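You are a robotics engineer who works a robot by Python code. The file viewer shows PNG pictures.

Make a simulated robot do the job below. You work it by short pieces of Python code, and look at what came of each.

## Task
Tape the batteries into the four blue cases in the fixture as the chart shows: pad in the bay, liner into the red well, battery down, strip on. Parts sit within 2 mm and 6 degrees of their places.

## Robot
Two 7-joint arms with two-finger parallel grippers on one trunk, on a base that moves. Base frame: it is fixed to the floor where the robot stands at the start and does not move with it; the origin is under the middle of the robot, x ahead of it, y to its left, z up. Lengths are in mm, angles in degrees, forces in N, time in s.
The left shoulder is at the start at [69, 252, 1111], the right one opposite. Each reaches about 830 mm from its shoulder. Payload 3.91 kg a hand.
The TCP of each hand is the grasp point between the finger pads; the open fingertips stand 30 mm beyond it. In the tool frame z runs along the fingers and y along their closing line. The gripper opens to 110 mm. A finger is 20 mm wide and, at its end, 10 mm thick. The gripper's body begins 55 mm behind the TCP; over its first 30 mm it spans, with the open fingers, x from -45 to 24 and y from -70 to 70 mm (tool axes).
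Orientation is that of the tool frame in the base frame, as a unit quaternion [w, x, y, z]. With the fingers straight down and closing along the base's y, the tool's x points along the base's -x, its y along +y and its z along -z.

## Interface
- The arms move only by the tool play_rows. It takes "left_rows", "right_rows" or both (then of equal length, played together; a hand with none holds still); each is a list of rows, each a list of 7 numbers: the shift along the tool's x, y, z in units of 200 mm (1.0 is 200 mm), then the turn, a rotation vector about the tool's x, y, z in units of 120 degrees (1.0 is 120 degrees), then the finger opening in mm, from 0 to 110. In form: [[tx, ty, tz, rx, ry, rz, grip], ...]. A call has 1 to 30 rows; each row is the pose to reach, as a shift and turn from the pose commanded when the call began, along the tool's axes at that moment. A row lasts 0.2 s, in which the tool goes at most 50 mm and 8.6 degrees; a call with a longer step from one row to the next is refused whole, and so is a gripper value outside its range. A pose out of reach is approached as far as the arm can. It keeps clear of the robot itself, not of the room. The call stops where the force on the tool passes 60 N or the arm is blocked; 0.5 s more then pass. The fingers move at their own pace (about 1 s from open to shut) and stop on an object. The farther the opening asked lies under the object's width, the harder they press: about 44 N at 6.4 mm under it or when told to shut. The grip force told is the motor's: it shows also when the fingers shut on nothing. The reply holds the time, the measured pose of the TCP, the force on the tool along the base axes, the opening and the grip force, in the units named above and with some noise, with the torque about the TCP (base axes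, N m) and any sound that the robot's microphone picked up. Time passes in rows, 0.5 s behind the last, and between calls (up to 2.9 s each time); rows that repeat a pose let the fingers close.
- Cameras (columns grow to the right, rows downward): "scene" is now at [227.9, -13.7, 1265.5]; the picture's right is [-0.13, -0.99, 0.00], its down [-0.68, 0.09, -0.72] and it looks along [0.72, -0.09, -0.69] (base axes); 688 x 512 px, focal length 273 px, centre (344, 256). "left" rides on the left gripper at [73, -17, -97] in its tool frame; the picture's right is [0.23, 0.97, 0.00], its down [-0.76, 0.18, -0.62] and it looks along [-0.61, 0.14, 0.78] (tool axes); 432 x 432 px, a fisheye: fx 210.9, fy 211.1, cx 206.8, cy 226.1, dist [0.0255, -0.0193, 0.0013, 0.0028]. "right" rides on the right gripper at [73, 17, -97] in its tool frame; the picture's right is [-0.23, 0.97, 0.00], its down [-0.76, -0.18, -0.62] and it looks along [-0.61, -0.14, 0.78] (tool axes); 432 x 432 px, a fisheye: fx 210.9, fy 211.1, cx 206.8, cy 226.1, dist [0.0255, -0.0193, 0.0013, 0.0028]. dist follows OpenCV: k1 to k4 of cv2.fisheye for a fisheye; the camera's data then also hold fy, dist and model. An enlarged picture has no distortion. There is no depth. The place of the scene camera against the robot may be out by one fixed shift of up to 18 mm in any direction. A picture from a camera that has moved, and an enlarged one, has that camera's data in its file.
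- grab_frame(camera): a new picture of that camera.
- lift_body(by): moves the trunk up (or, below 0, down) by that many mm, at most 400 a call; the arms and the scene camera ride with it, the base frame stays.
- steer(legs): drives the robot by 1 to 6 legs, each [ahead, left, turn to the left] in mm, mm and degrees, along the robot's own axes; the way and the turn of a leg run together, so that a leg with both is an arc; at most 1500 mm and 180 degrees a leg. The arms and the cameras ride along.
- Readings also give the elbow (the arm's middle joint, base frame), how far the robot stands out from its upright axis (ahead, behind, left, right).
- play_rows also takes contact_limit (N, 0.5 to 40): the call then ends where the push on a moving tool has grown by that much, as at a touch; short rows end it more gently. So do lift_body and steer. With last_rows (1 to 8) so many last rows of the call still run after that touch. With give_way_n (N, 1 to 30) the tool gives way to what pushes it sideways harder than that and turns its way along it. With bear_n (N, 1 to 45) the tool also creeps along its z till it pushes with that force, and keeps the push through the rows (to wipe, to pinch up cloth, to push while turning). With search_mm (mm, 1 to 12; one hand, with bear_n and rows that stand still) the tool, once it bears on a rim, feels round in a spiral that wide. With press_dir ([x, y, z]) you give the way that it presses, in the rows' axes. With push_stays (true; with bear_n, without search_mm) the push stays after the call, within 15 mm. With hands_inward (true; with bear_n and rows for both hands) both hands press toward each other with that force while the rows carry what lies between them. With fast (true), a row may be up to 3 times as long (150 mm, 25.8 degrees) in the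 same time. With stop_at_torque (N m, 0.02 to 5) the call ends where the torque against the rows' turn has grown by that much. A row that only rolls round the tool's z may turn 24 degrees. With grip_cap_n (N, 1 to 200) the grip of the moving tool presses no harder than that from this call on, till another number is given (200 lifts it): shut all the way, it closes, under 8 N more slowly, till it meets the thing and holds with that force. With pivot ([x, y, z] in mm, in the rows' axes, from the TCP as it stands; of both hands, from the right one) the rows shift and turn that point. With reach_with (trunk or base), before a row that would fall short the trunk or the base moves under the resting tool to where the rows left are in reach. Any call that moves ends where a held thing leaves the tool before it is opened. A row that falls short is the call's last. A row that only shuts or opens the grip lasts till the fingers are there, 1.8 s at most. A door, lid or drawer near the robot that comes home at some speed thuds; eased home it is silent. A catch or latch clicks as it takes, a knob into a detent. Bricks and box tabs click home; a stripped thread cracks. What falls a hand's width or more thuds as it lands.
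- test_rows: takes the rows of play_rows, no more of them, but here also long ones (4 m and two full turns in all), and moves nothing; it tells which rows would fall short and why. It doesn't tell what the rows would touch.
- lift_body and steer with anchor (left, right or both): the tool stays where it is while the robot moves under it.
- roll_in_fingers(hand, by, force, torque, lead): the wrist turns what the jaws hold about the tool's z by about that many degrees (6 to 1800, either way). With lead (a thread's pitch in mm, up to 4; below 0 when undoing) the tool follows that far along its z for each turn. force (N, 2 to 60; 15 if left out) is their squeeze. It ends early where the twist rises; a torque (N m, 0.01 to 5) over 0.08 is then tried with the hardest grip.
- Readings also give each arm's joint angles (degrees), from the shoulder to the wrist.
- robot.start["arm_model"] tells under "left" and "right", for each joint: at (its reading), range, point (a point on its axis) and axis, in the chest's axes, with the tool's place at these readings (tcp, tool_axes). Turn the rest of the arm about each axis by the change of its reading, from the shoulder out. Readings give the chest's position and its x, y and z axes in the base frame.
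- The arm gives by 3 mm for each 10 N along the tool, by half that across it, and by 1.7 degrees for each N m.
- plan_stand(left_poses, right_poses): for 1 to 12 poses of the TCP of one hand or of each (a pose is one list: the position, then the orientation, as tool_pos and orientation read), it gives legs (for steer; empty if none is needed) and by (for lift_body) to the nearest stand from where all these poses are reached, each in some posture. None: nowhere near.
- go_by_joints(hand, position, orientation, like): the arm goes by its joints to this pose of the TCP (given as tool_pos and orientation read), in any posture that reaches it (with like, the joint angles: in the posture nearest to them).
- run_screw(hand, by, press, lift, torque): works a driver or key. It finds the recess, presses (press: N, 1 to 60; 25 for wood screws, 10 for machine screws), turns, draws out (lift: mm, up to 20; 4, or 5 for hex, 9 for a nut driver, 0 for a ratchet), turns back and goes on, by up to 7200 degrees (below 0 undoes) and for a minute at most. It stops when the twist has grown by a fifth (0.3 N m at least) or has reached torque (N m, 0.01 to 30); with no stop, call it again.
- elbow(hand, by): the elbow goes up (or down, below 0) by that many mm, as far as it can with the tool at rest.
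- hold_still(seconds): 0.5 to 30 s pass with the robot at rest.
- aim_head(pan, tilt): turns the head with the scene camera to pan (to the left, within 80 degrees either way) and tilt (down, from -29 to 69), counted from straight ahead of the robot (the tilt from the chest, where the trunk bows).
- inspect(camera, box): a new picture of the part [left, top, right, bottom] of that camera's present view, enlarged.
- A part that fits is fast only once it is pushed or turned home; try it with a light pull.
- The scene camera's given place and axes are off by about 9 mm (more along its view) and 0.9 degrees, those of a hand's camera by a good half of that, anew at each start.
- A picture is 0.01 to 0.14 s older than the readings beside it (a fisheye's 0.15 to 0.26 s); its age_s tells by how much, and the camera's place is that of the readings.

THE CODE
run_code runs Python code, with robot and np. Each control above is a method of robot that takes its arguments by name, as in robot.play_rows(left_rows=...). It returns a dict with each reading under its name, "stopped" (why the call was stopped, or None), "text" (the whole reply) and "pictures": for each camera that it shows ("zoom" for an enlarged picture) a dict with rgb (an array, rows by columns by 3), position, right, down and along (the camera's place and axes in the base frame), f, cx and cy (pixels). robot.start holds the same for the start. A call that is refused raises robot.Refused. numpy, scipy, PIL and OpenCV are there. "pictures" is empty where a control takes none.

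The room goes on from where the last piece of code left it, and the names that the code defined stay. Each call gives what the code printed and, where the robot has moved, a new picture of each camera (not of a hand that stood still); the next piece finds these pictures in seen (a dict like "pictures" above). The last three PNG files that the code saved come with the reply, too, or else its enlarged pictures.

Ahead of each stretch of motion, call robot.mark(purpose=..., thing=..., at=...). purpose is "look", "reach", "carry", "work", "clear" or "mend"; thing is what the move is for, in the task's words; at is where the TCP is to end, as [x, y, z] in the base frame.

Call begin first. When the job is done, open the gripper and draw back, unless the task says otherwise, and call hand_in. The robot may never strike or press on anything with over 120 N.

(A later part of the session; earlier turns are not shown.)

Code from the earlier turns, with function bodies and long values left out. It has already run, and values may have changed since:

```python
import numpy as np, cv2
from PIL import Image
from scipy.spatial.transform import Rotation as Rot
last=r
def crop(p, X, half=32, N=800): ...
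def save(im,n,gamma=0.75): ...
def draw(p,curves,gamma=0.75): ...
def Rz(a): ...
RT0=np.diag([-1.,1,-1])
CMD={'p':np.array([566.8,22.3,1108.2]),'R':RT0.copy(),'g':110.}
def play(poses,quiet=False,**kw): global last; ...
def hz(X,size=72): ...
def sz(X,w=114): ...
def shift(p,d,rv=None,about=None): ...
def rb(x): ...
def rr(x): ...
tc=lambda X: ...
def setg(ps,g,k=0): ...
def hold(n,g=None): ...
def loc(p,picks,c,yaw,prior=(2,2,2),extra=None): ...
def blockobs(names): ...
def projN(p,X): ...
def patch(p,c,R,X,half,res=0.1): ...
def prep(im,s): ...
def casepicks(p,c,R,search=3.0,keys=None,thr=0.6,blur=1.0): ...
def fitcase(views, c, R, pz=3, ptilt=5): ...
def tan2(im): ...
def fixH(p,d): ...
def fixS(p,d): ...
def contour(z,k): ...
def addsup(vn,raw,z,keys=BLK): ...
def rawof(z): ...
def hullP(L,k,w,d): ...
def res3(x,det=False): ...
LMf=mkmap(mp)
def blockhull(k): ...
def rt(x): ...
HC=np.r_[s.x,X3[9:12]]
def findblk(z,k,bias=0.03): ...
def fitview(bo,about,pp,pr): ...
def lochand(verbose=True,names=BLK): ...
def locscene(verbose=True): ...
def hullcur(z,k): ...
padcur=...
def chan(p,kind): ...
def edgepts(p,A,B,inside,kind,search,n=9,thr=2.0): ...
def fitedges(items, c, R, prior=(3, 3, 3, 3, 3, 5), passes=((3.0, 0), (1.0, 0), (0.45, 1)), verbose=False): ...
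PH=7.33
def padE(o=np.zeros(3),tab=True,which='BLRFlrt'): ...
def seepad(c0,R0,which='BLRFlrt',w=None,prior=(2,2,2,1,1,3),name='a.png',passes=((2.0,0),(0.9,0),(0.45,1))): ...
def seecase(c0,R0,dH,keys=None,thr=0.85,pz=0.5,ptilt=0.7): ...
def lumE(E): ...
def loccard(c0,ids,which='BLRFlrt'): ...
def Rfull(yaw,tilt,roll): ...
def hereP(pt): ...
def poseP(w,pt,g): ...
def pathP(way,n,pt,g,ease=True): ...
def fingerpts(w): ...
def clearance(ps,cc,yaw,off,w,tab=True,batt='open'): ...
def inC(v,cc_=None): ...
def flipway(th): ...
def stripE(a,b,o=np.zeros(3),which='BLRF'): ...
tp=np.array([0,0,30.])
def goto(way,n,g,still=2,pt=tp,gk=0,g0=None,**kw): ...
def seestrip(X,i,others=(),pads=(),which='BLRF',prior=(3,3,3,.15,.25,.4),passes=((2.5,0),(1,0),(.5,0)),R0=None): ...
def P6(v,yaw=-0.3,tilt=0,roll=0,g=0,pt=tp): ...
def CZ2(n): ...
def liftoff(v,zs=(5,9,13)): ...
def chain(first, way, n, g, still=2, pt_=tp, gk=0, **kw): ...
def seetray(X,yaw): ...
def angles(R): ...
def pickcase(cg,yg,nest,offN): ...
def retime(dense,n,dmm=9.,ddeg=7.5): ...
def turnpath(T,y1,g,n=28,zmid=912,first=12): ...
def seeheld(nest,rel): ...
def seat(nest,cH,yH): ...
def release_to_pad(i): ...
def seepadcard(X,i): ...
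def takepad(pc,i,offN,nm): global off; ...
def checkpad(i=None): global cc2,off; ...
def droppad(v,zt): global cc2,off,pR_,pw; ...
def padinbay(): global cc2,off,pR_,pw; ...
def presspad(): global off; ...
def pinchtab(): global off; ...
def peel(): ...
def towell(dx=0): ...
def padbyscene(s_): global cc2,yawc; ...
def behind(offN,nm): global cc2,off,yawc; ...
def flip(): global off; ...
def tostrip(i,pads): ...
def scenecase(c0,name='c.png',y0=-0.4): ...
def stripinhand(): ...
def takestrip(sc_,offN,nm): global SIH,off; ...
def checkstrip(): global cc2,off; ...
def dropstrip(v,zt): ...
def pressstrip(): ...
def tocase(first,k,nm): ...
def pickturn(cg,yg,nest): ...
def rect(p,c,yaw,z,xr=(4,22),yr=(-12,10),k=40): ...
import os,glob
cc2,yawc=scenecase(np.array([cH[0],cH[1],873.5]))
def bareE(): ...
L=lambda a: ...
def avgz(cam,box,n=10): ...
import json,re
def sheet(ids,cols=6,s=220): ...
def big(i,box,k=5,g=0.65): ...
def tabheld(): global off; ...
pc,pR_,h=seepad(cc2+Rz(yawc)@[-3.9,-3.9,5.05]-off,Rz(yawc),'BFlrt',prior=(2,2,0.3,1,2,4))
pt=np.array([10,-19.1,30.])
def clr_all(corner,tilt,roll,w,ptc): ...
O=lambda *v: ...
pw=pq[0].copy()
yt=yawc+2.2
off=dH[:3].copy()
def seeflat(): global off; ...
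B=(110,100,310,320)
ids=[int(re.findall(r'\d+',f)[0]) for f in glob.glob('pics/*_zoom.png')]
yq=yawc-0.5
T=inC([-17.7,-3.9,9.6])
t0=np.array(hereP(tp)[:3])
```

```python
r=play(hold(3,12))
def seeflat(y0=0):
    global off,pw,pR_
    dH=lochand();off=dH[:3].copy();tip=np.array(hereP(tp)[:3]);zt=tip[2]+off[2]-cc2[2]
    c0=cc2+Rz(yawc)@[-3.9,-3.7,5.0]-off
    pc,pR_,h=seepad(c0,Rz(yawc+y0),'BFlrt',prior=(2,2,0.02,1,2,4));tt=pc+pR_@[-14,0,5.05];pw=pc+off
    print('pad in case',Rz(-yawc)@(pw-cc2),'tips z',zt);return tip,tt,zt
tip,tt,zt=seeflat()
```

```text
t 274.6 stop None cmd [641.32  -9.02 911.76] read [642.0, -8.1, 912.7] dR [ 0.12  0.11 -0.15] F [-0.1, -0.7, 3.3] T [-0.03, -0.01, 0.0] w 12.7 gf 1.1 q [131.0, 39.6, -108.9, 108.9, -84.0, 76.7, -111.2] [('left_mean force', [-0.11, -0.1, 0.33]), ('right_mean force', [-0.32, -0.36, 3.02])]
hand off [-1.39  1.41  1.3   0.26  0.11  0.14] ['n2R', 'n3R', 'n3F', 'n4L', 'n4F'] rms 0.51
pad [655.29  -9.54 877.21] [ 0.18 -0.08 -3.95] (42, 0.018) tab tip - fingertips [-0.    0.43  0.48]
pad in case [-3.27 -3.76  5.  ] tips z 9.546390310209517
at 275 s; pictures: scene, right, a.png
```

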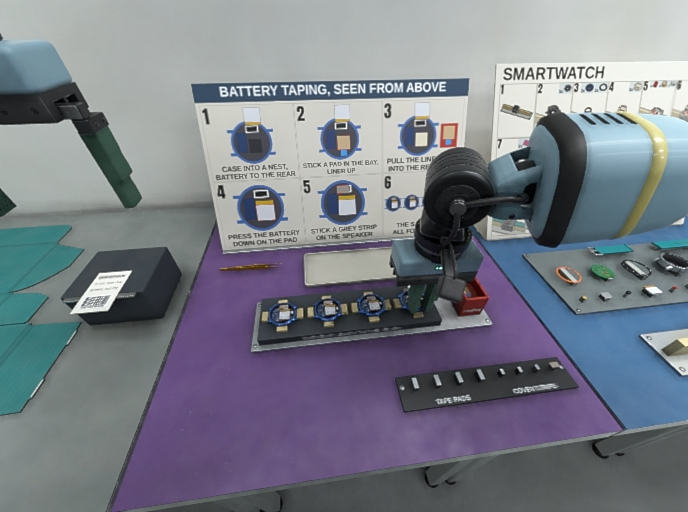

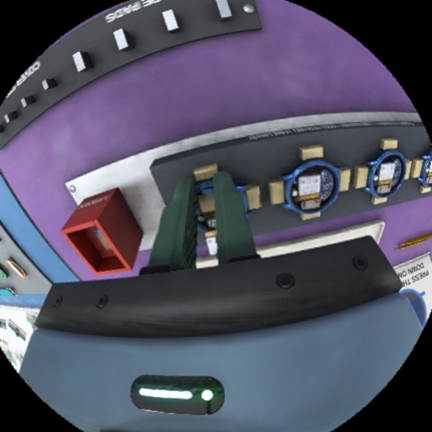

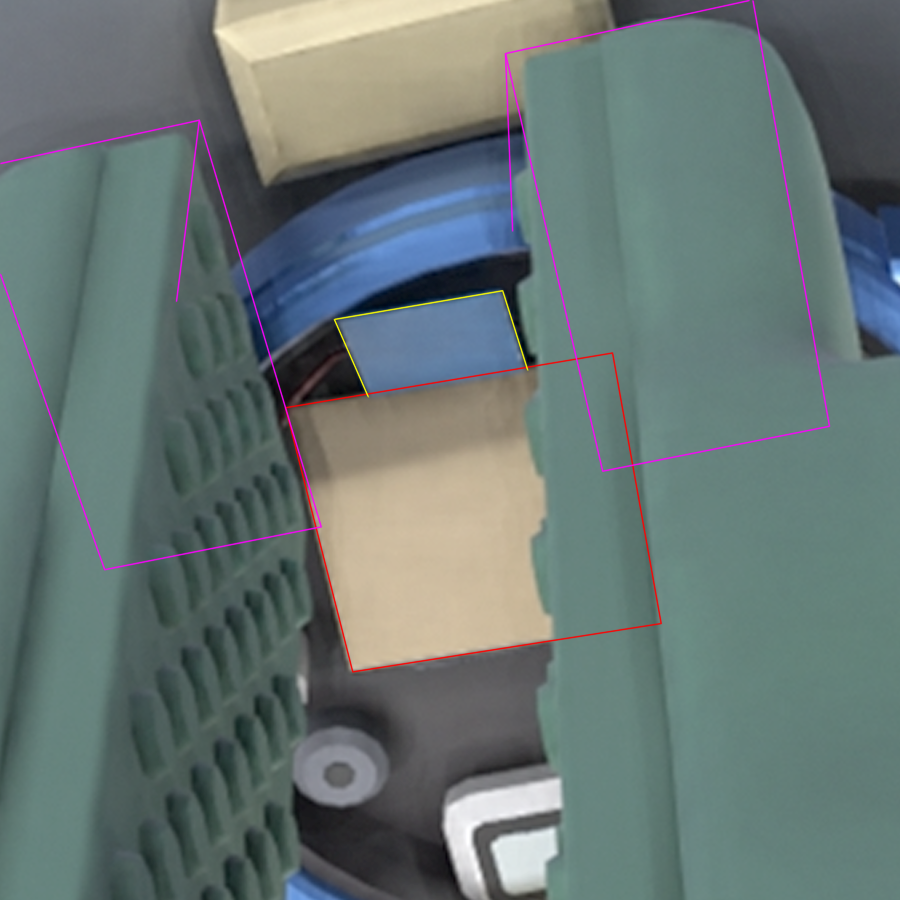

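```python
off=np.array([-1.5,1.4,0.4]);PX,PY=-6.0,-5.5;TI,RO=-22,14
print(clr_all([PX,PY,3.8],TI,RO,18.2,pt))
t0=np.array(hereP(tp)[:3])
first=[P6(t0+[0,0,dz],yq,g=12) for dz in(2,4.2)]
p,R,_=first[-1];w0=[*(p+R@pt),*angles(R)]
way=[w0,[*inC([-17,-16,15]),yawc,-7.5,5.3],[*inC([PX-0.5,PY-1,11]),yawc,TI+1.5,RO-0.7],[*inC([PX,PY,6.3]),yawc,TI,RO]]
ps=pathP(way,9,pt,18.5);print(clearance(ps,cc2,yawc,off,18.2))
pr=[poseP([*inC([PX,PY,z]),yawc,TI,RO],pt,18.5) for z in(4.8,2.8,0,-3,-6,-8,-8,-8,-8)]
robot.mark(purpose='mend',thing='press the pad onto the floor of the bay, harder',at=list(map(float,pr[0][0])))
r=play(first+ps+pr)
def presslook():
    dH=lochand();print('corner in case frame',Rz(-yawc)@(CMD['p']+CMD['R']@pt+dH[:3]-cc2))
    h=fixH(hz(cc2+[-4,-4,6],72),dH);Image.fromarray(rect(h,cc2,yawc,5.0,xr=(-18,10),yr=(-18,12),k=30)).save('b.png')
    save(crop(sz(cc2),cc2+[0,0,10],30,900),'c.png',0.7);return h
h=presslook()
```

```text
{'rim': (1.7, [-4.1, 21.7, 11.3]), 'pcb': (13.4, [-0.7, 19.3, 21.1]), 'spk': (1.6, [9.8, -7.0, 10.0]), 'floor': (-1.3, [-6.0, -5.5, 3.8]), 'tab': (11.0, [-11.2, -7.7, 16.6]), 'ring': (19.4, [6.2, -11.1, 26.4])}
[('rim', 4.2), ('rim', 5.2), ('tab', 5.7), ('rim', 5.3), ('floor', 8.9), ('floor', 7.4), ('floor', 5.7), ('floor', 3.1), ('floor', 1.0)]
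t 278.7 stop None cmd [650.92  -0.27 900.35] read [650.7, 0.7, 912.4] dR [-0.52 -0.71 -0.16] F [-2.2, -2.8, 23.4] T [-0.39, 0.05, -0.05] w 17.6 gf 0.0 q [128.1, 49.4, -108.6, 123.7, -112.0, 60.0, -94.9] [('left_mean force', [-0.25, 0.04, -0.3]), ('right_mean force', [-2.18, -2.66, 23.88])]
hand off [0. 0. 0. 0. 0. 0.] [] rms 0.00
corner in case frame [-4.47 -6.87 -8.4 ]
at 279 s; pictures: scene, right, b.png, c.png
```

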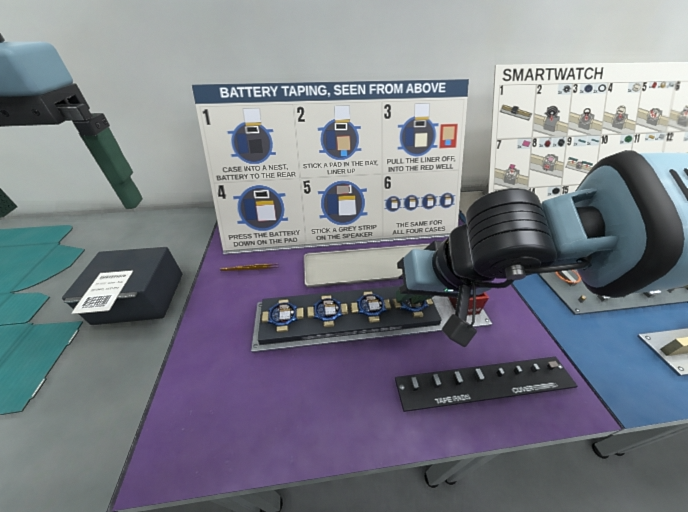

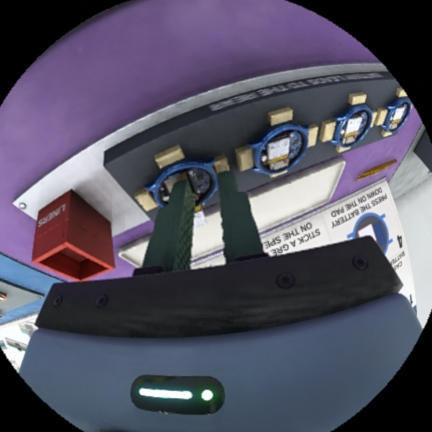

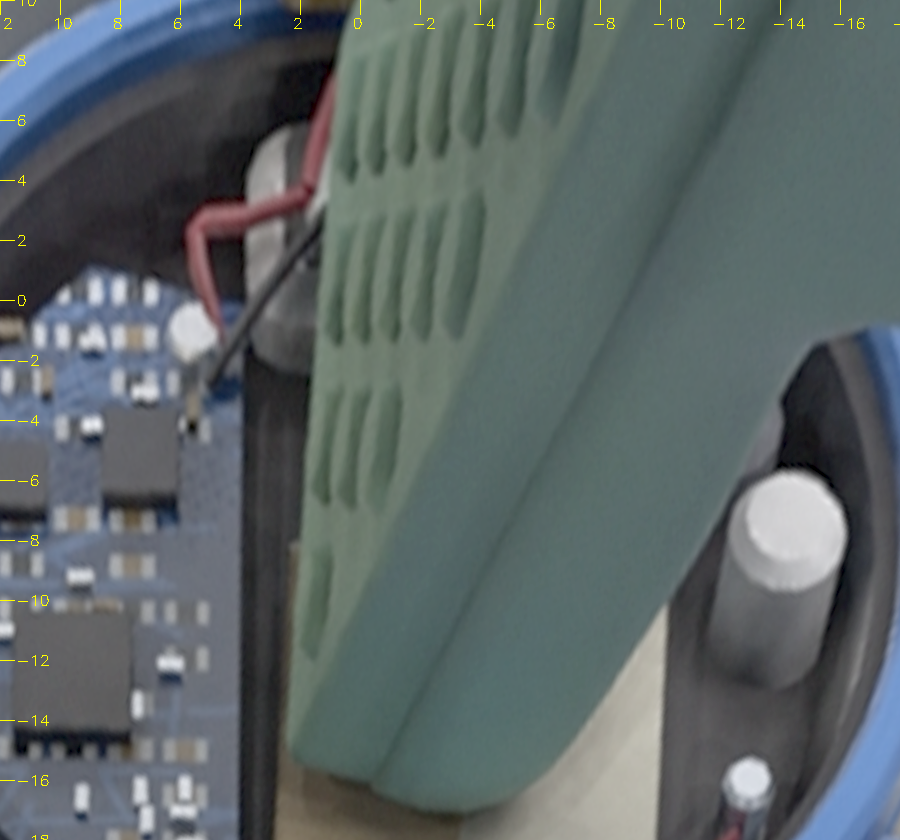

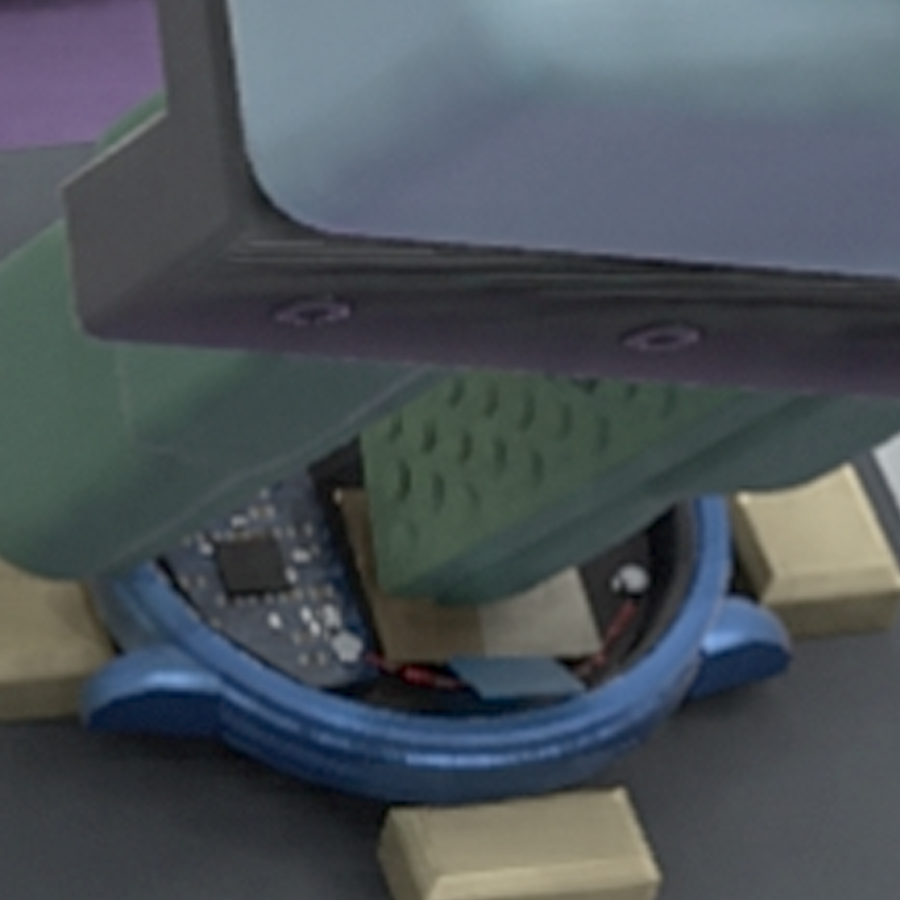

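```python
r=play([poseP([*inC([PX,PY,z]),yawc,TI,RO],pt,18.5) for z in(-4,0,1.5,1.5,1.5)])
def presslook(name='b.png'):
    dH=lochand();h=fixH(hz(cc2+[-4,-2,6],72),dH)
    ph=casepicks(h,cc2,Rz(yawc),2.5,blur=1.2,thr=.7,keys=['chip','solF','solB','solR','cyl','pcb2'])
    cc,Rc,e,sd=fitcase([(h,ph,0.1)],cc2,Rz(yawc),pz=0.15,ptilt=0.3)
    print('case',cc,e,round(sd,2),len(ph),'corner',Rz(-e[2])@(CMD['p']+CMD['R']@pt+dH[:3]-cc))
    im=rect(h,cc,e[2],5.0,xr=(-18,10),yr=(-16,8),k=30);Image.fromarray(im).save(name);return im
imA=presslook()
r=play([poseP([*inC([PX-d,PY,1.5]),yawc,TI,RO],pt,18.5) for d in(0.8,1.6,2.3,2.3,2.3)])
imB=presslook();Image.fromarray(np.hstack([imA,imB])).save('b.png')
```

```text
t 279.8 stop None cmd [650.92  -0.27 909.85] read [650.9, 0.6, 912.8] dR [-0.18 -0.25 -0.03] F [-1.0, -1.1, 6.0] T [-0.12, 0.0, 0.0] w 18.4 gf 0.0 q [128.1, 49.7, -108.4, 123.7, -111.4, 59.8, -95.2] [('left_mean force', [0.27, -0.04, 0.14]), ('right_mean force', [-0.62, -0.84, 5.33])]
hand off [-1.77  1.55  3.22  0.   -0.05  0.08] ['n2R', 'n3R', 'n3F', 'n4F'] rms 0.40
case [657.73  -4.32 873.47] [ 0.21 -0.01 -1.97] 1.48 5 corner [-6.68 -5.56  4.37]
t 280.9 stop None cmd [648.62  -0.21 909.85] read [650.3, 0.6, 912.8] dR [-0.06 -0.5  -0.04] F [2.0, 0.1, 5.7] T [-0.06, -0.07, -0.02] w 18.4 gf 0.0 q [128.1, 49.8, -108.3, 124.0, -111.8, 59.9, -94.9] [('left_mean force', [0.1, 0.33, -0.49]), ('right_mean force', [1.94, -1.31, 5.06])]
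hand off [ 0.01  1.47  3.27  0.06 -0.07  0.05] ['n2R', 'n2F', 'n3R', 'n3F', 'n4F'] rms 0.35
case [657.27  -4.34 873.47] [ 0.19  0.01 -2.03] 1.5 5 corner [-6.73 -5.58  4.41]
at 281 s; pictures: scene, b.png
```

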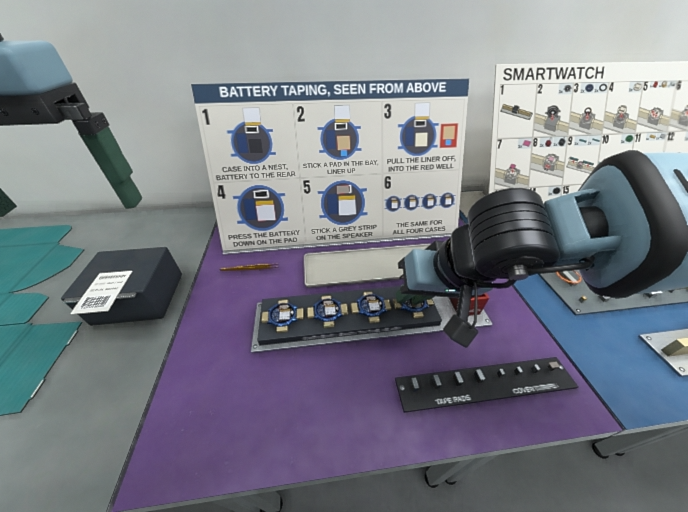

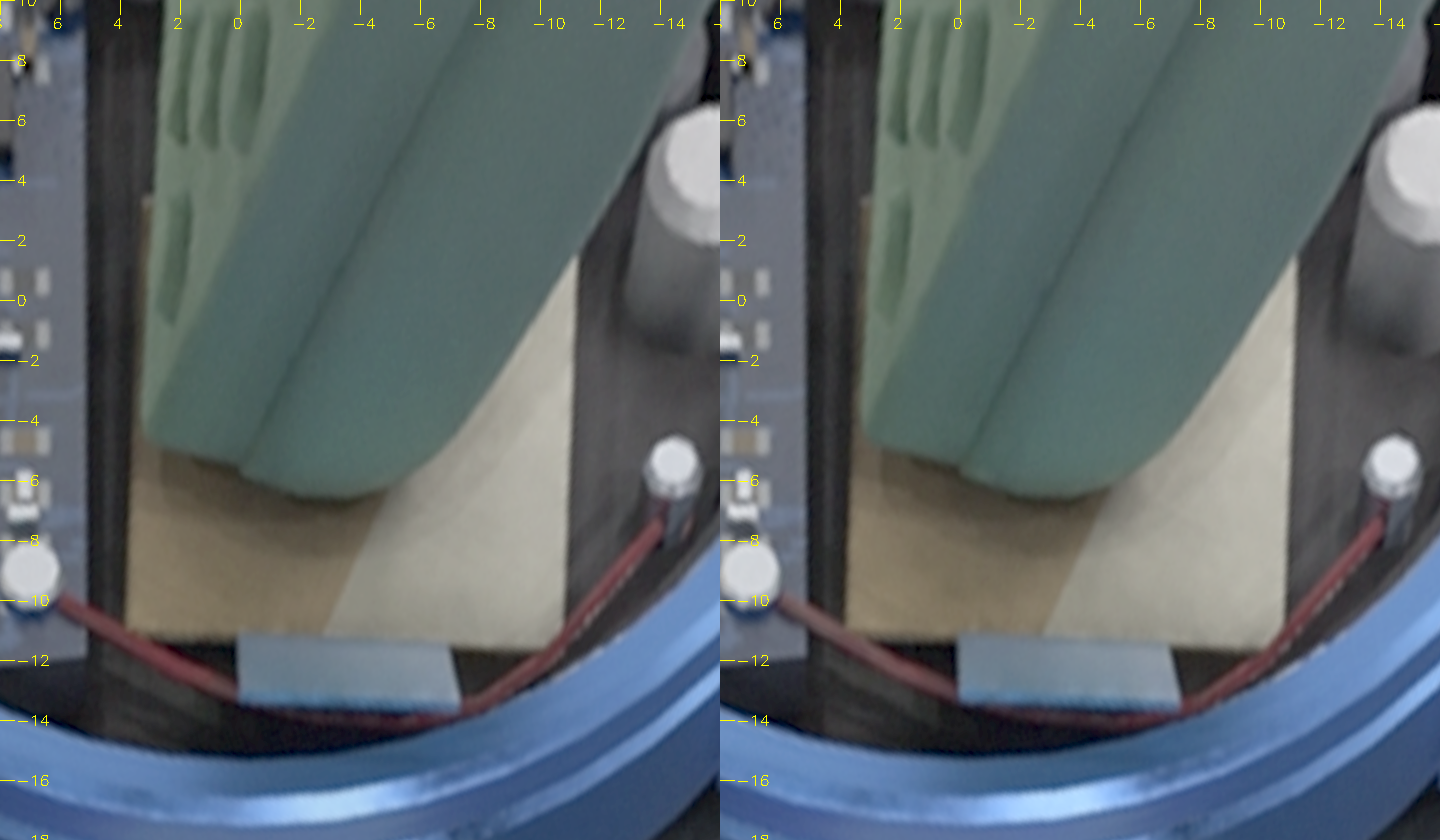

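```python
cc2=np.array([657.35,-4.4,873.5]);yawc=-1.7;yt=yawc-1.5
off=np.array([-1.5,1.4,0.4])
robot.mark(purpose='reach',thing="liner's tab",at=list(map(float,inC([-17.4,-3.2,39.7]))))
first=[poseP([*inC([PX-d,PY,z]),yawc+0.4,TI,RO],pt,18.5) for d,z in((1.0,2.2),(0.8,4.2),(0.8,7))]
w1=[*inC([PX-1.2,PY-0.9,11]),yawc,TI+1.5,RO-0.7];w2=[*inC([-17,-16,14.5]),yawc-0.8,-7.5,5.3]
off=np.array([-1.7,1.5,0.5])
endp=P6(inC([-17.4,-3.2,11.2]),yt,g=12);e_=endp[0]+endp[1]@pt
chain(first,[w1,w2,[*e_,yt,0,0]],9,12,pt_=pt,gk=1)
tip,tt,zt=seeflat(-2)
h=hz(tip+[10,0,-4],72);save(crop(h,tip+[11,0,-5],13,900),'b.png',0.65)
```

```text
t 283.8 stop None cmd [641.56  -8.58 914.2 ] read [643.5, -7.3, 913.2] dR [ 0.   -0.   -0.12] F [0.8, -0.3, -0.2] T [-0.04, 0.03, -0.02] w 12.5 gf 0.0 q [132.3, 39.3, -109.9, 108.9, -83.3, 76.2, -109.9] [('left_mean force', [0.44, -0.16, 0.06]), ('right_mean force', [0.47, 0.02, -0.3])]
hand off [-1.07  1.11  1.01  0.16 -0.01  0.1 ] ['n2R', 'n3R', 'n3F', 'n4L', 'n4F'] rms 0.41
pad [654.32  -9.45 877.49] [ 0.22  0.22 -4.48] (41, 0.02) tab tip - fingertips [-1.18  0.2  -1.61]
pad in case [-3.98 -4.06  5.  ] tips z 11.710301561992765
at 284 s; pictures: scene, right, a.png, b.png
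```

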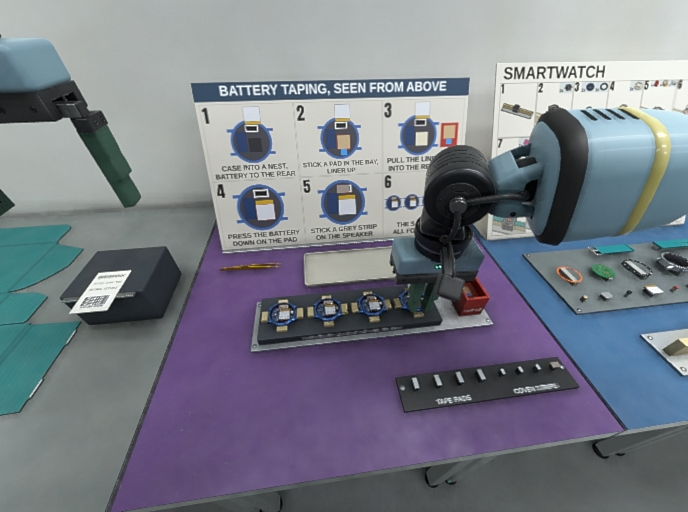

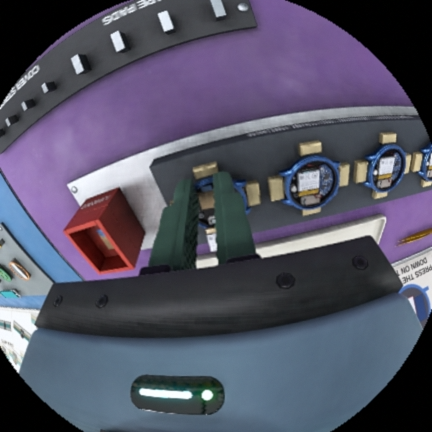

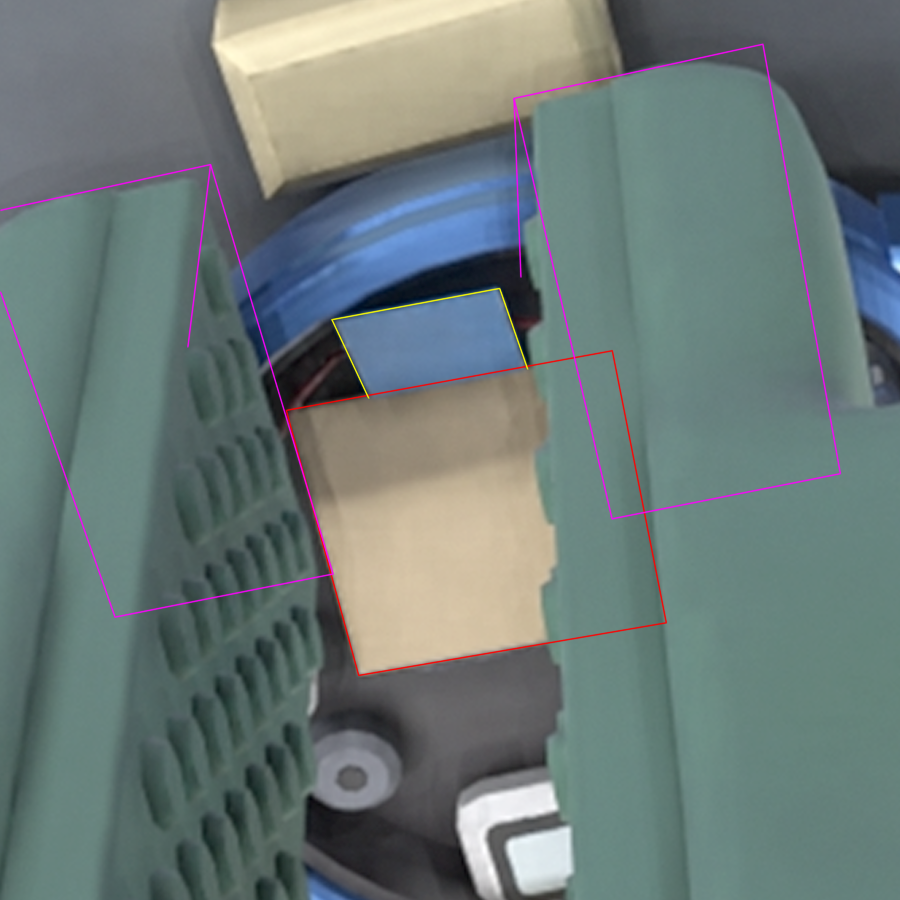

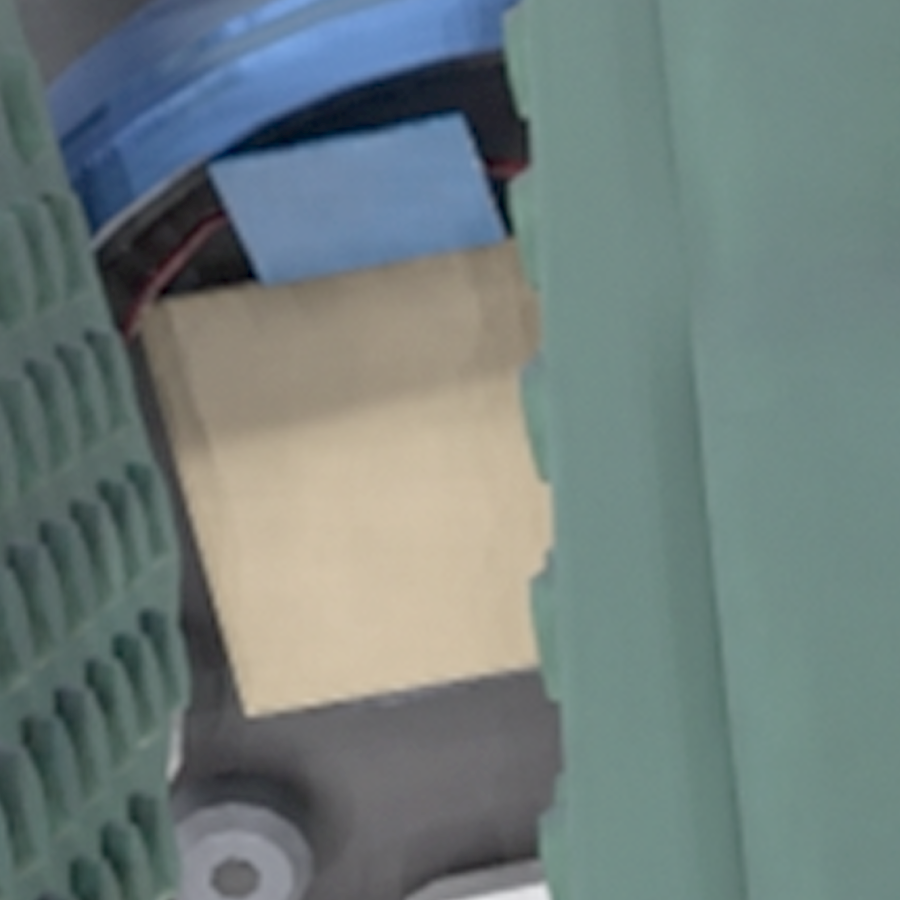

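```python
T=np.array([tip[0]-0.5,tip[1]+0.8*(tt[1]-tip[1]),881.4])
r=play([P6(T+[0,0,1.2],yt,g=12)]+[P6(T,yt,g=12)]*3)
assert r['right_mean force'][2]>0.9
r=play([P6(T,yt,g=0)]*2,grip_cap_n=10)
assert 5.4<r['right_gripper_width']<7
robot.mark(purpose='work',thing='pull the liner off the pad',at=list(map(float,CMD['p']+[0,0,14])))
r=play([P6(T+[0,0,dz],yt) for dz in(1.2,2.2,3.5,5.5,9,14,14,14)])
tip=np.array(hereP(tp)[:3]);h=hz(tip+[8,0,-10],72)
save(crop(h,tip+[8,0,-10],22,900),'a.png',0.6)
```

```text
t 284.7 stop None cmd [641.06  -8.42 911.4 ] read [642.9, -8.0, 912.3] dR [-0.   -0.11 -0.12] F [-0.9, 0.3, 2.2] T [0.02, -0.05, 0.02] w 12.5 gf 0.1 q [132.1, 39.3, -110.0, 109.0, -83.5, 76.1, -109.8] [('left_mean force', [-0.17, -0.22, -0.09]), ('right_mean force', [0.04, 0.14, 1.59])]
t 285.7 stop None cmd [641.06  -8.42 911.4 ] read [642.5, -7.8, 912.2] dR [-0.12 -0.23 -0.12] F [-0.8, 0.0, 3.0] T [0.0, -0.01, 0.02] w 6.2 gf 19.8 q [132.2, 39.3, -110.0, 109.1, -83.7, 76.0, -109.6] [('left_mean force', [-0.12, 0.21, 0.09]), ('right_mean force', [0.44, -0.12, 2.14])]
t 287.4 stop None cmd [641.06  -8.42 925.4 ] read [641.3, -7.2, 926.1] dR [-0.12 -0.23 -0.12] F [1.1, 0.2, -0.1] T [-0.01, 0.03, 0.0] w 6.1 gf 19.5 q [133.2, 39.5, -109.0, 109.2, -82.4, 77.3, -109.9] [('left_mean force', [0.24, -0.32, 0.07]), ('right_mean force', [0.13, 0.69, -0.01])]
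at 287 s; pictures: scene, right, a.png
```

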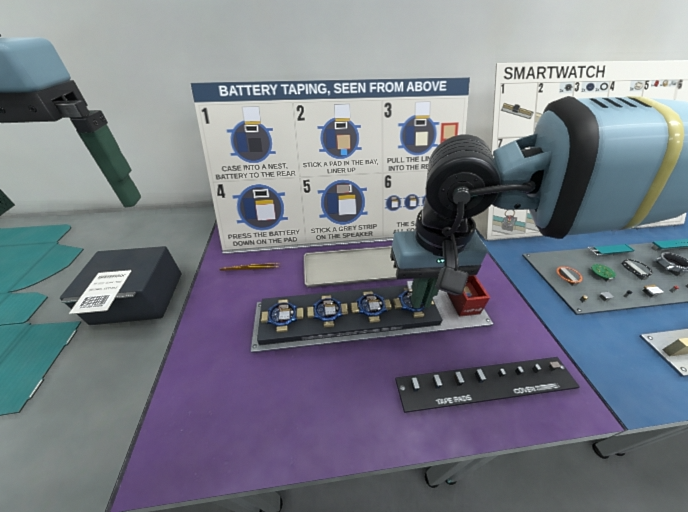

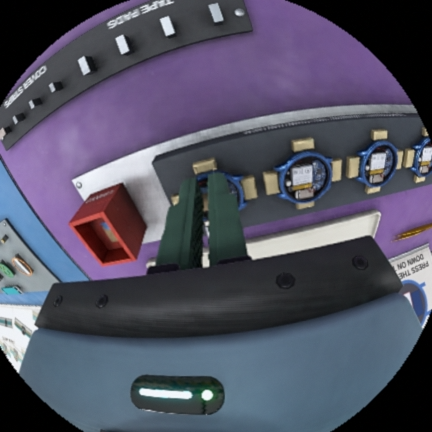

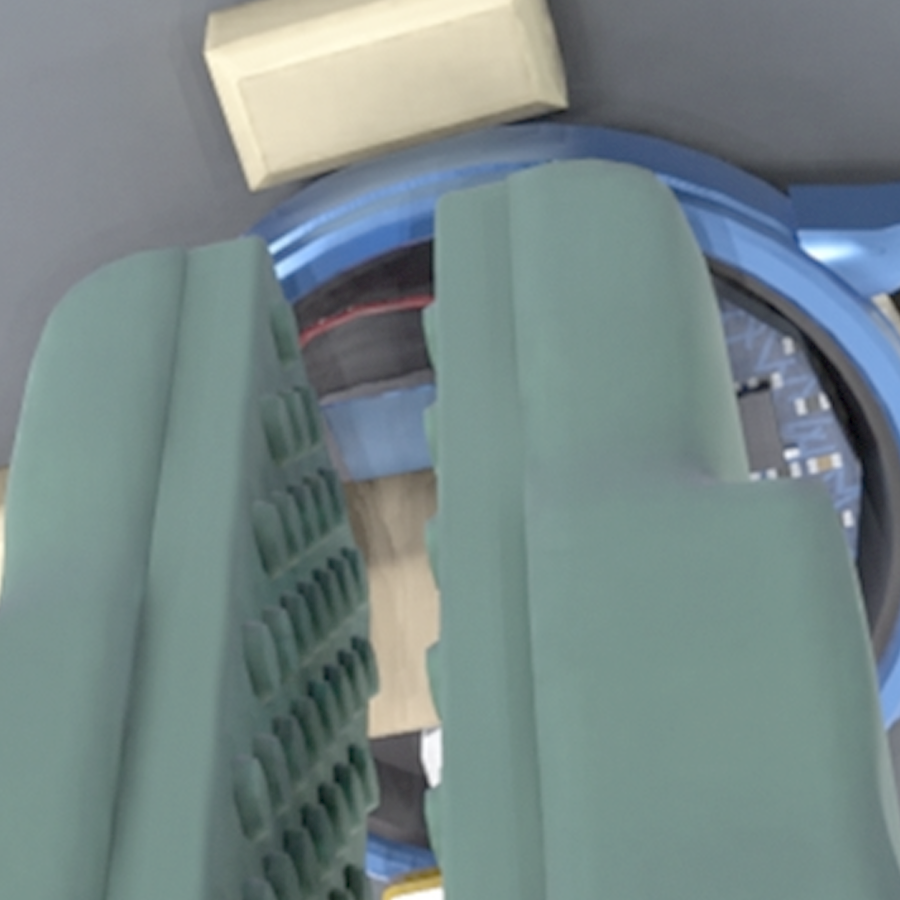

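```python
dS=locscene()
POST={}
ims=[]
for k in ('pad2','pad3','pad4','st1','st2','st3'):
    c=LMf[k]-[0,0,0.3];s_=fixS(sz(c),dS)
    ims.append(rect(s_,c,-0.4,0,xr=(-12,12),yr=(-6,6),k=18))
Image.fromarray(np.hstack(ims)).save('a.png')
print({k:last[k] for k in last if k.startswith('left') or 'chest' in k})
print(tp,HC if not isinstance(HC,dict) else HC)
print(robot.start['arm_model']['left'])
```

```text
scene off [-1.75  0.42  5.52 -0.07  0.01  0.01] 10 rms 0.48
{'left_tool_pos': [660.0, 396.8, 1128.0], 'left_orientation': [-0.001, 0.0, 1.0, 0.0], 'left_ft_force': [-0.1, -0.8, 0.1], 'left_mean force': [0.24, -0.32, 0.07], 'left_ft_torque': [0.02, 0.0, -0.01], 'left_gripper_width': 110.0, 'left_grasp_force': 0.1, 'left_joint angles': [135.4, 41.8, -78.7, 95.0, -74.5, 110.9, -122.5], 'left_elbow': [481.0, 620.2, 1201.2], 'chest position': [210.2, 169.5, 1127.6], 'chest axes': [[0.8793, -0.0012, -0.4762], [0.0014, 1.0, 0.0], [0.4762, -0.0007, 0.8793]]}
[ 0.  0. 30.] [ 1.01  2.88  8.98 -0.39 -0.12 -0.11]
{'at': [136.26, 41.49, -78.09, 94.55, -74.18, 111.74, -122.42], 'range': [[-66.0, 170.0], [-23.0, 147.0], [-147.0, 147.0], [2.0, 144.0], [-164.0, 164.0], [-115.0, 115.0], [-172.0, 172.0]], 'point': [[20.0, 182.0, 0.0], [20.0, 252.0, 0.0], [71.7, 318.1, 54.0], [201.3, 450.5, 198.4], [242.8, 391.5, 271.7], [296.5, 227.9, 390.0], [323.1, 227.9, 341.9]], 'axis': [[0.0, -1.0, 0.0], [-0.7225, 0.0, 0.6914], [-0.5179, -0.6624, -0.5412], [0.8015, -0.1546, -0.5777], [-0.257, 0.7832, -0.5662], [0.738, 0.5372, 0.4082], [-0.4843, 0.0005, 0.8749]], 'slides': [False, False, False, False, False, False, False], 'tcp': [388.5, 227.8, 223.8], 'tool_axes': [[-0.8749, -0.0014, -0.4843], [-0.0009, 1.0, -0.0011], [0.4843, -0.0005, -0.8749]]}
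at 287 s; pictures: a.png
```

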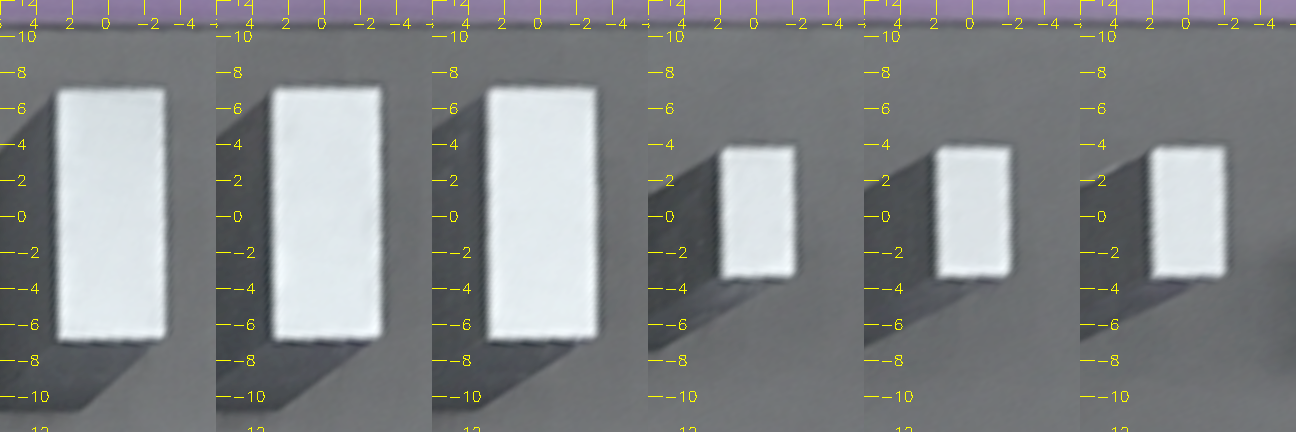

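```python
CL={'p':np.array(last['left_tool_pos'],float),'R':RT0.copy(),'g':110.}
def rowsfrom(C,poses):
    p0,R0=C['p'],C['R'];rows=[]
    for p,R,g in poses:
        rv=Rot.from_matrix(R0.T@R).as_rotvec();rows.append([float(v) for v in np.r_[R0.T@(p-p0)/200,np.degrees(rv)/120,g]])
    return rows
def meet(M,az,s=4,gap=3,pitch=10):
    u=Rz(az)@np.array([1.,0,0])     # from tab towards pad
    Rt=M+u*s-[0,0,3]                 # right fingertips
    Lt=M+u*(s-10-gap)+[0,0,2]
    return P6(Rt,az,g=14),P6(Lt,az,-90+pitch,0,g=14),u
print(np.round(Rfull(-60,-80,0),2))
for M,az in (((640,-20,1010),-60),((620,0,1000),-65),((660,0,1000),-55)):
  for gap in (3,8,20):
    pr_,pl_,u=meet(np.array(M,float),az,gap=gap)
    pre=(pl_[0]-u*60+[0,0,15],pl_[1],14.)
    t=robot.test_rows(left_rows=rowsfrom(CL,[pre,pl_]),right_rows=rowsfrom(CMD,[pr_,pr_]))
    print(M,az,gap,t['text'][:400])
```

```text
[[-0.09  0.87  0.49]
 [ 0.15  0.5  -0.85]
 [-0.98  0.   -0.17]]
(640, -20, 1010) -60 3 every row is in reach
(640, -20, 1010) -60 8 every row is in reach
(640, -20, 1010) -60 20 every row is in reach
(620, 0, 1000) -65 3 every row is in reach
(620, 0, 1000) -65 8 every row is in reach
(620, 0, 1000) -65 20 every row is in reach
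(660, 0, 1000) -55 3 every row is in reach
(660, 0, 1000) -55 8 every row is in reach
(660, 0, 1000) -55 20 every row is in reach
at 287 s; pictures: scene
```

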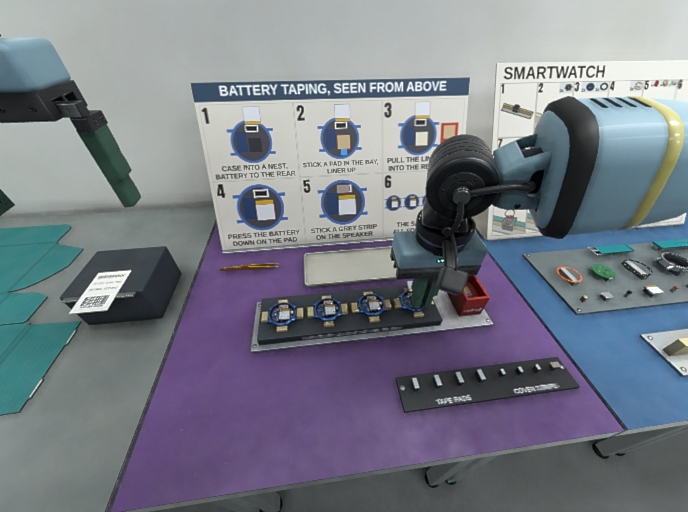

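```python
def postE(a,b,o): return [(*e[:3],'lum','lum') for e in stripE(a,b,o)]
def loccard(X,names=('pad2','pad3','st1','st2','st3'),passes=((2.0,0),(0.9,0),(0.45,1))):
    R0=Rz(-0.3);it=[]
    for k in names:
        o=Rz(0.4)@(LMf[k]-LMf['pad4'])
        a,b=(7.0,3.0) if k.startswith('pad') else (3.6,2.0)
        it.append((hz(X+R0@o,72),postE(a,b,o)))
    c_,R_,e_,info=fitedges(it,X,R0,prior=(3,3,3,.15,.25,.4),passes=passes)
    print('post top',c_,e_,info,'off',LMf['pad4']-[0,0,0.3]-c_)
    ims=[draw(crop(p,c_+R_@np.mean([e[0] for e in E]+[e[1] for e in E],0),12,240),[(np.array([e[0],e[1]])@R_.T+c_,(255,0,0)) for e in E],0.7) for p,E in it]
    Image.fromarray(np.hstack(ims)).save('b.png');return c_
def heldtab():
    tip=np.array(hereP(tp)[:3]);yw=hereP(tp)[3];h=hz(tip+[10,0,-4],72)
    E=[(np.array([PH,1.2,0]),np.array([PH,-1.2,0]),np.zeros(3),'tan','lum'),
       (np.array([-7.4,1.0,0.2]),np.array([-7.4,-2.8,0.2]),np.zeros(3),'tan','tan'),
       (np.array([-14,0.8,5.05]),np.array([-14,-3.0,5.05]),np.array([-10.7,0,2.7]),'blue','blue')]
    lc,lR,le,info=fitedges([(h,E)],tip+Rz(yw)@[13.5,0,-4.5],Rz(yw),prior=(1,0.05,0.5,0.5,6,1),passes=((1.5,0),(0.9,0),(0.45,1)))
    print('liner - tips',lc-tip,le,info)
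    Image.fromarray(draw(crop(h,tip+[10,0,-4],20,800),padcur(lc,lR),0.6)).save('a.png');return lc
lc=heldtab()
t0=np.array(hereP(tp)[:3]);Xp=np.array([529.2,-64.6,867.3]);T=Xp+[-13.2,0.1,0.3+4.6+3]
robot.mark(purpose='mend',thing='pad with the liner stuck on it, onto its post for a new grip',at=list(map(float,T+[0,0,27])))
L=lambda a:(t0+(T-t0)*a)[:2]
r=goto([[*L(.07),903,yt+0.3,0,0],[*L(.5),906,-1.7,0,0],[*L(.93),890,-0.5,0,0],[*T,-0.4,0,0]],12,0)
Xp=loccard(Xp);lc=heldtab();print('liner - post',lc-Xp)
```

```text
liner - tips [13.36 -0.75 -4.51] [ 0.26 -3.25 -3.83] (17, 0.024)
t 290.3 stop None cmd [516.  -64.5 905.2] read [517.4, -63.1, 905.4] dR [-0.34  0.   -0.4 ] F [0.4, -0.3, -0.6] T [0.0, -0.05, -0.01] w 6.1 gf 19.6 q [136.4, 57.7, -114.0, 137.4, -90.1, 77.3, -101.6] [('left_mean force', [0.68, 0.14, -0.06]), ('right_mean force', [0.15, -0.13, 0.0])]
post top [529.26 -64.41 866.54] [ 0.05  0.57 -0.13] (167, 0.033) off [-0.82  1.44  1.09]
liner - tips [13.48 -0.09 -4.5 ] [ 0.08 -3.69 -0.74] (17, 0.017)
liner - post [ 0.22 -0.18  4.16]
at 290 s; pictures: scene, right, b.png, a.png
```

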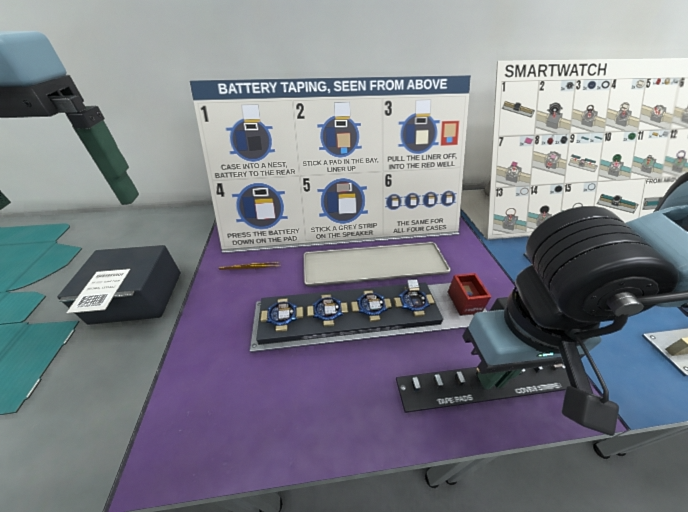

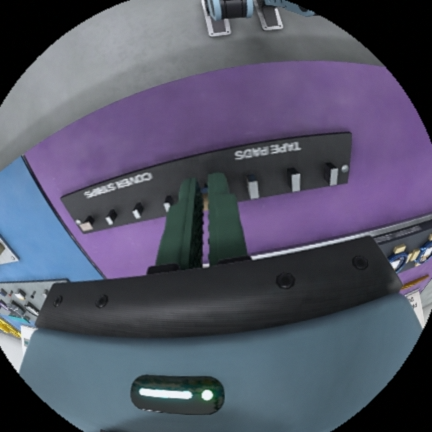

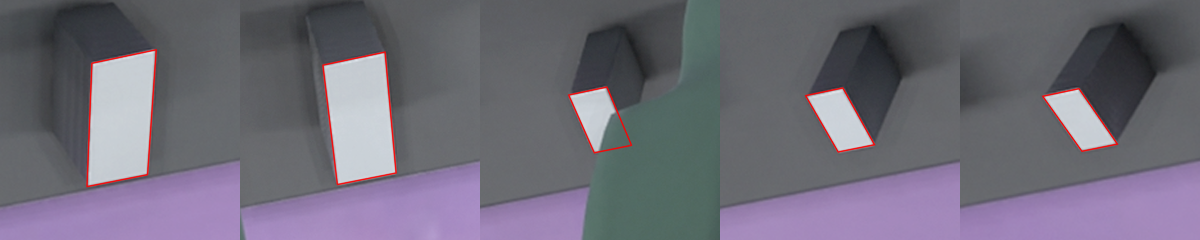

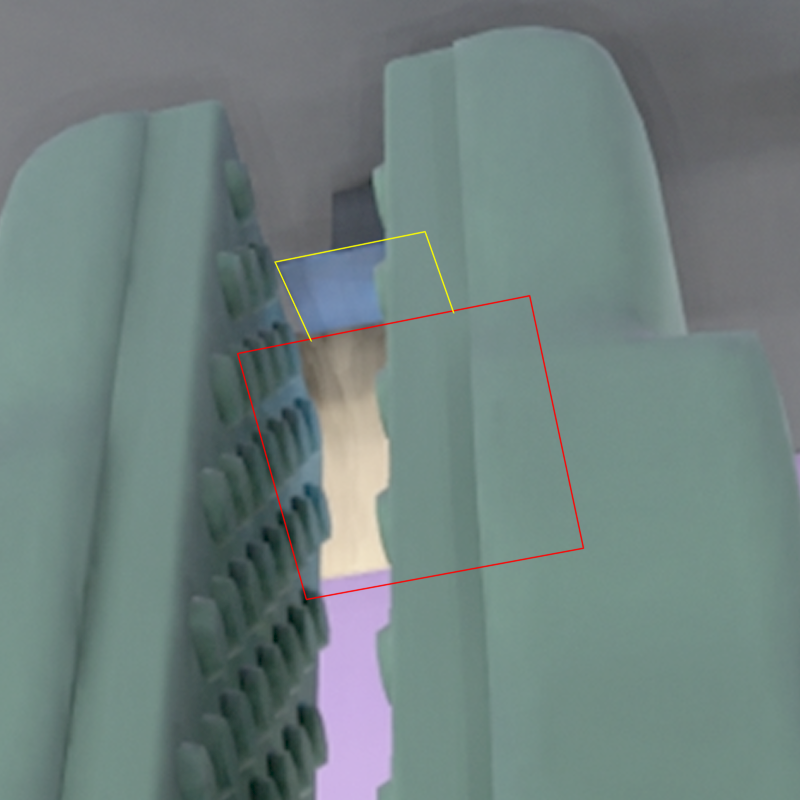

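```python
tip=np.array(hereP(tp)[:3]);T=tip+[0.1,0.15,-3.6]
r=play([P6(T+[0,0,dz],-0.4) for dz in(1.8,0.5,0,0)]+[P6(T,-0.4,g=12)]*3)
Xp=loccard(Xp,names=('pad2','pad3','st2','st3'))
pc,pR_,h=seepad(Xp+[0,0,0.35],Rz(-0.4),'BFlrt',prior=(2,2,0.05,1,2,4));print('pad - post',pc-Xp)
save(crop(sz(LMf['pad4']),LMf['pad4'],25,700),'c.png',0.8)
```

```text
t 291.8 stop None cmd [516.1  -64.35 901.6 ] read [516.2, -64.3, 901.8] dR [-0.23  0.    0.06] F [0.6, -0.4, 0.0] T [0.01, -0.05, 0.0] w 12.2 gf 0.1 q [135.9, 57.6, -114.2, 137.3, -90.8, 77.1, -101.9] [('left_mean force', [-0.32, 0.13, -0.2]), ('right_mean force', [0.06, 0.2, 0.16])]
post top [529.56 -64.39 866.48] [ 0.08  0.72 -0.58] (144, 0.03) off [-1.13  1.42  1.16]
pad [529.13 -64.91 866.82] [ 0.44  0.19 -2.37] (41, 0.032) tab tip - fingertips [-0.94 -0.02  0.31]
pad - post [-0.43 -0.53  0.34]
at 292 s; pictures: scene, right, b.png, a.png, c.png
```

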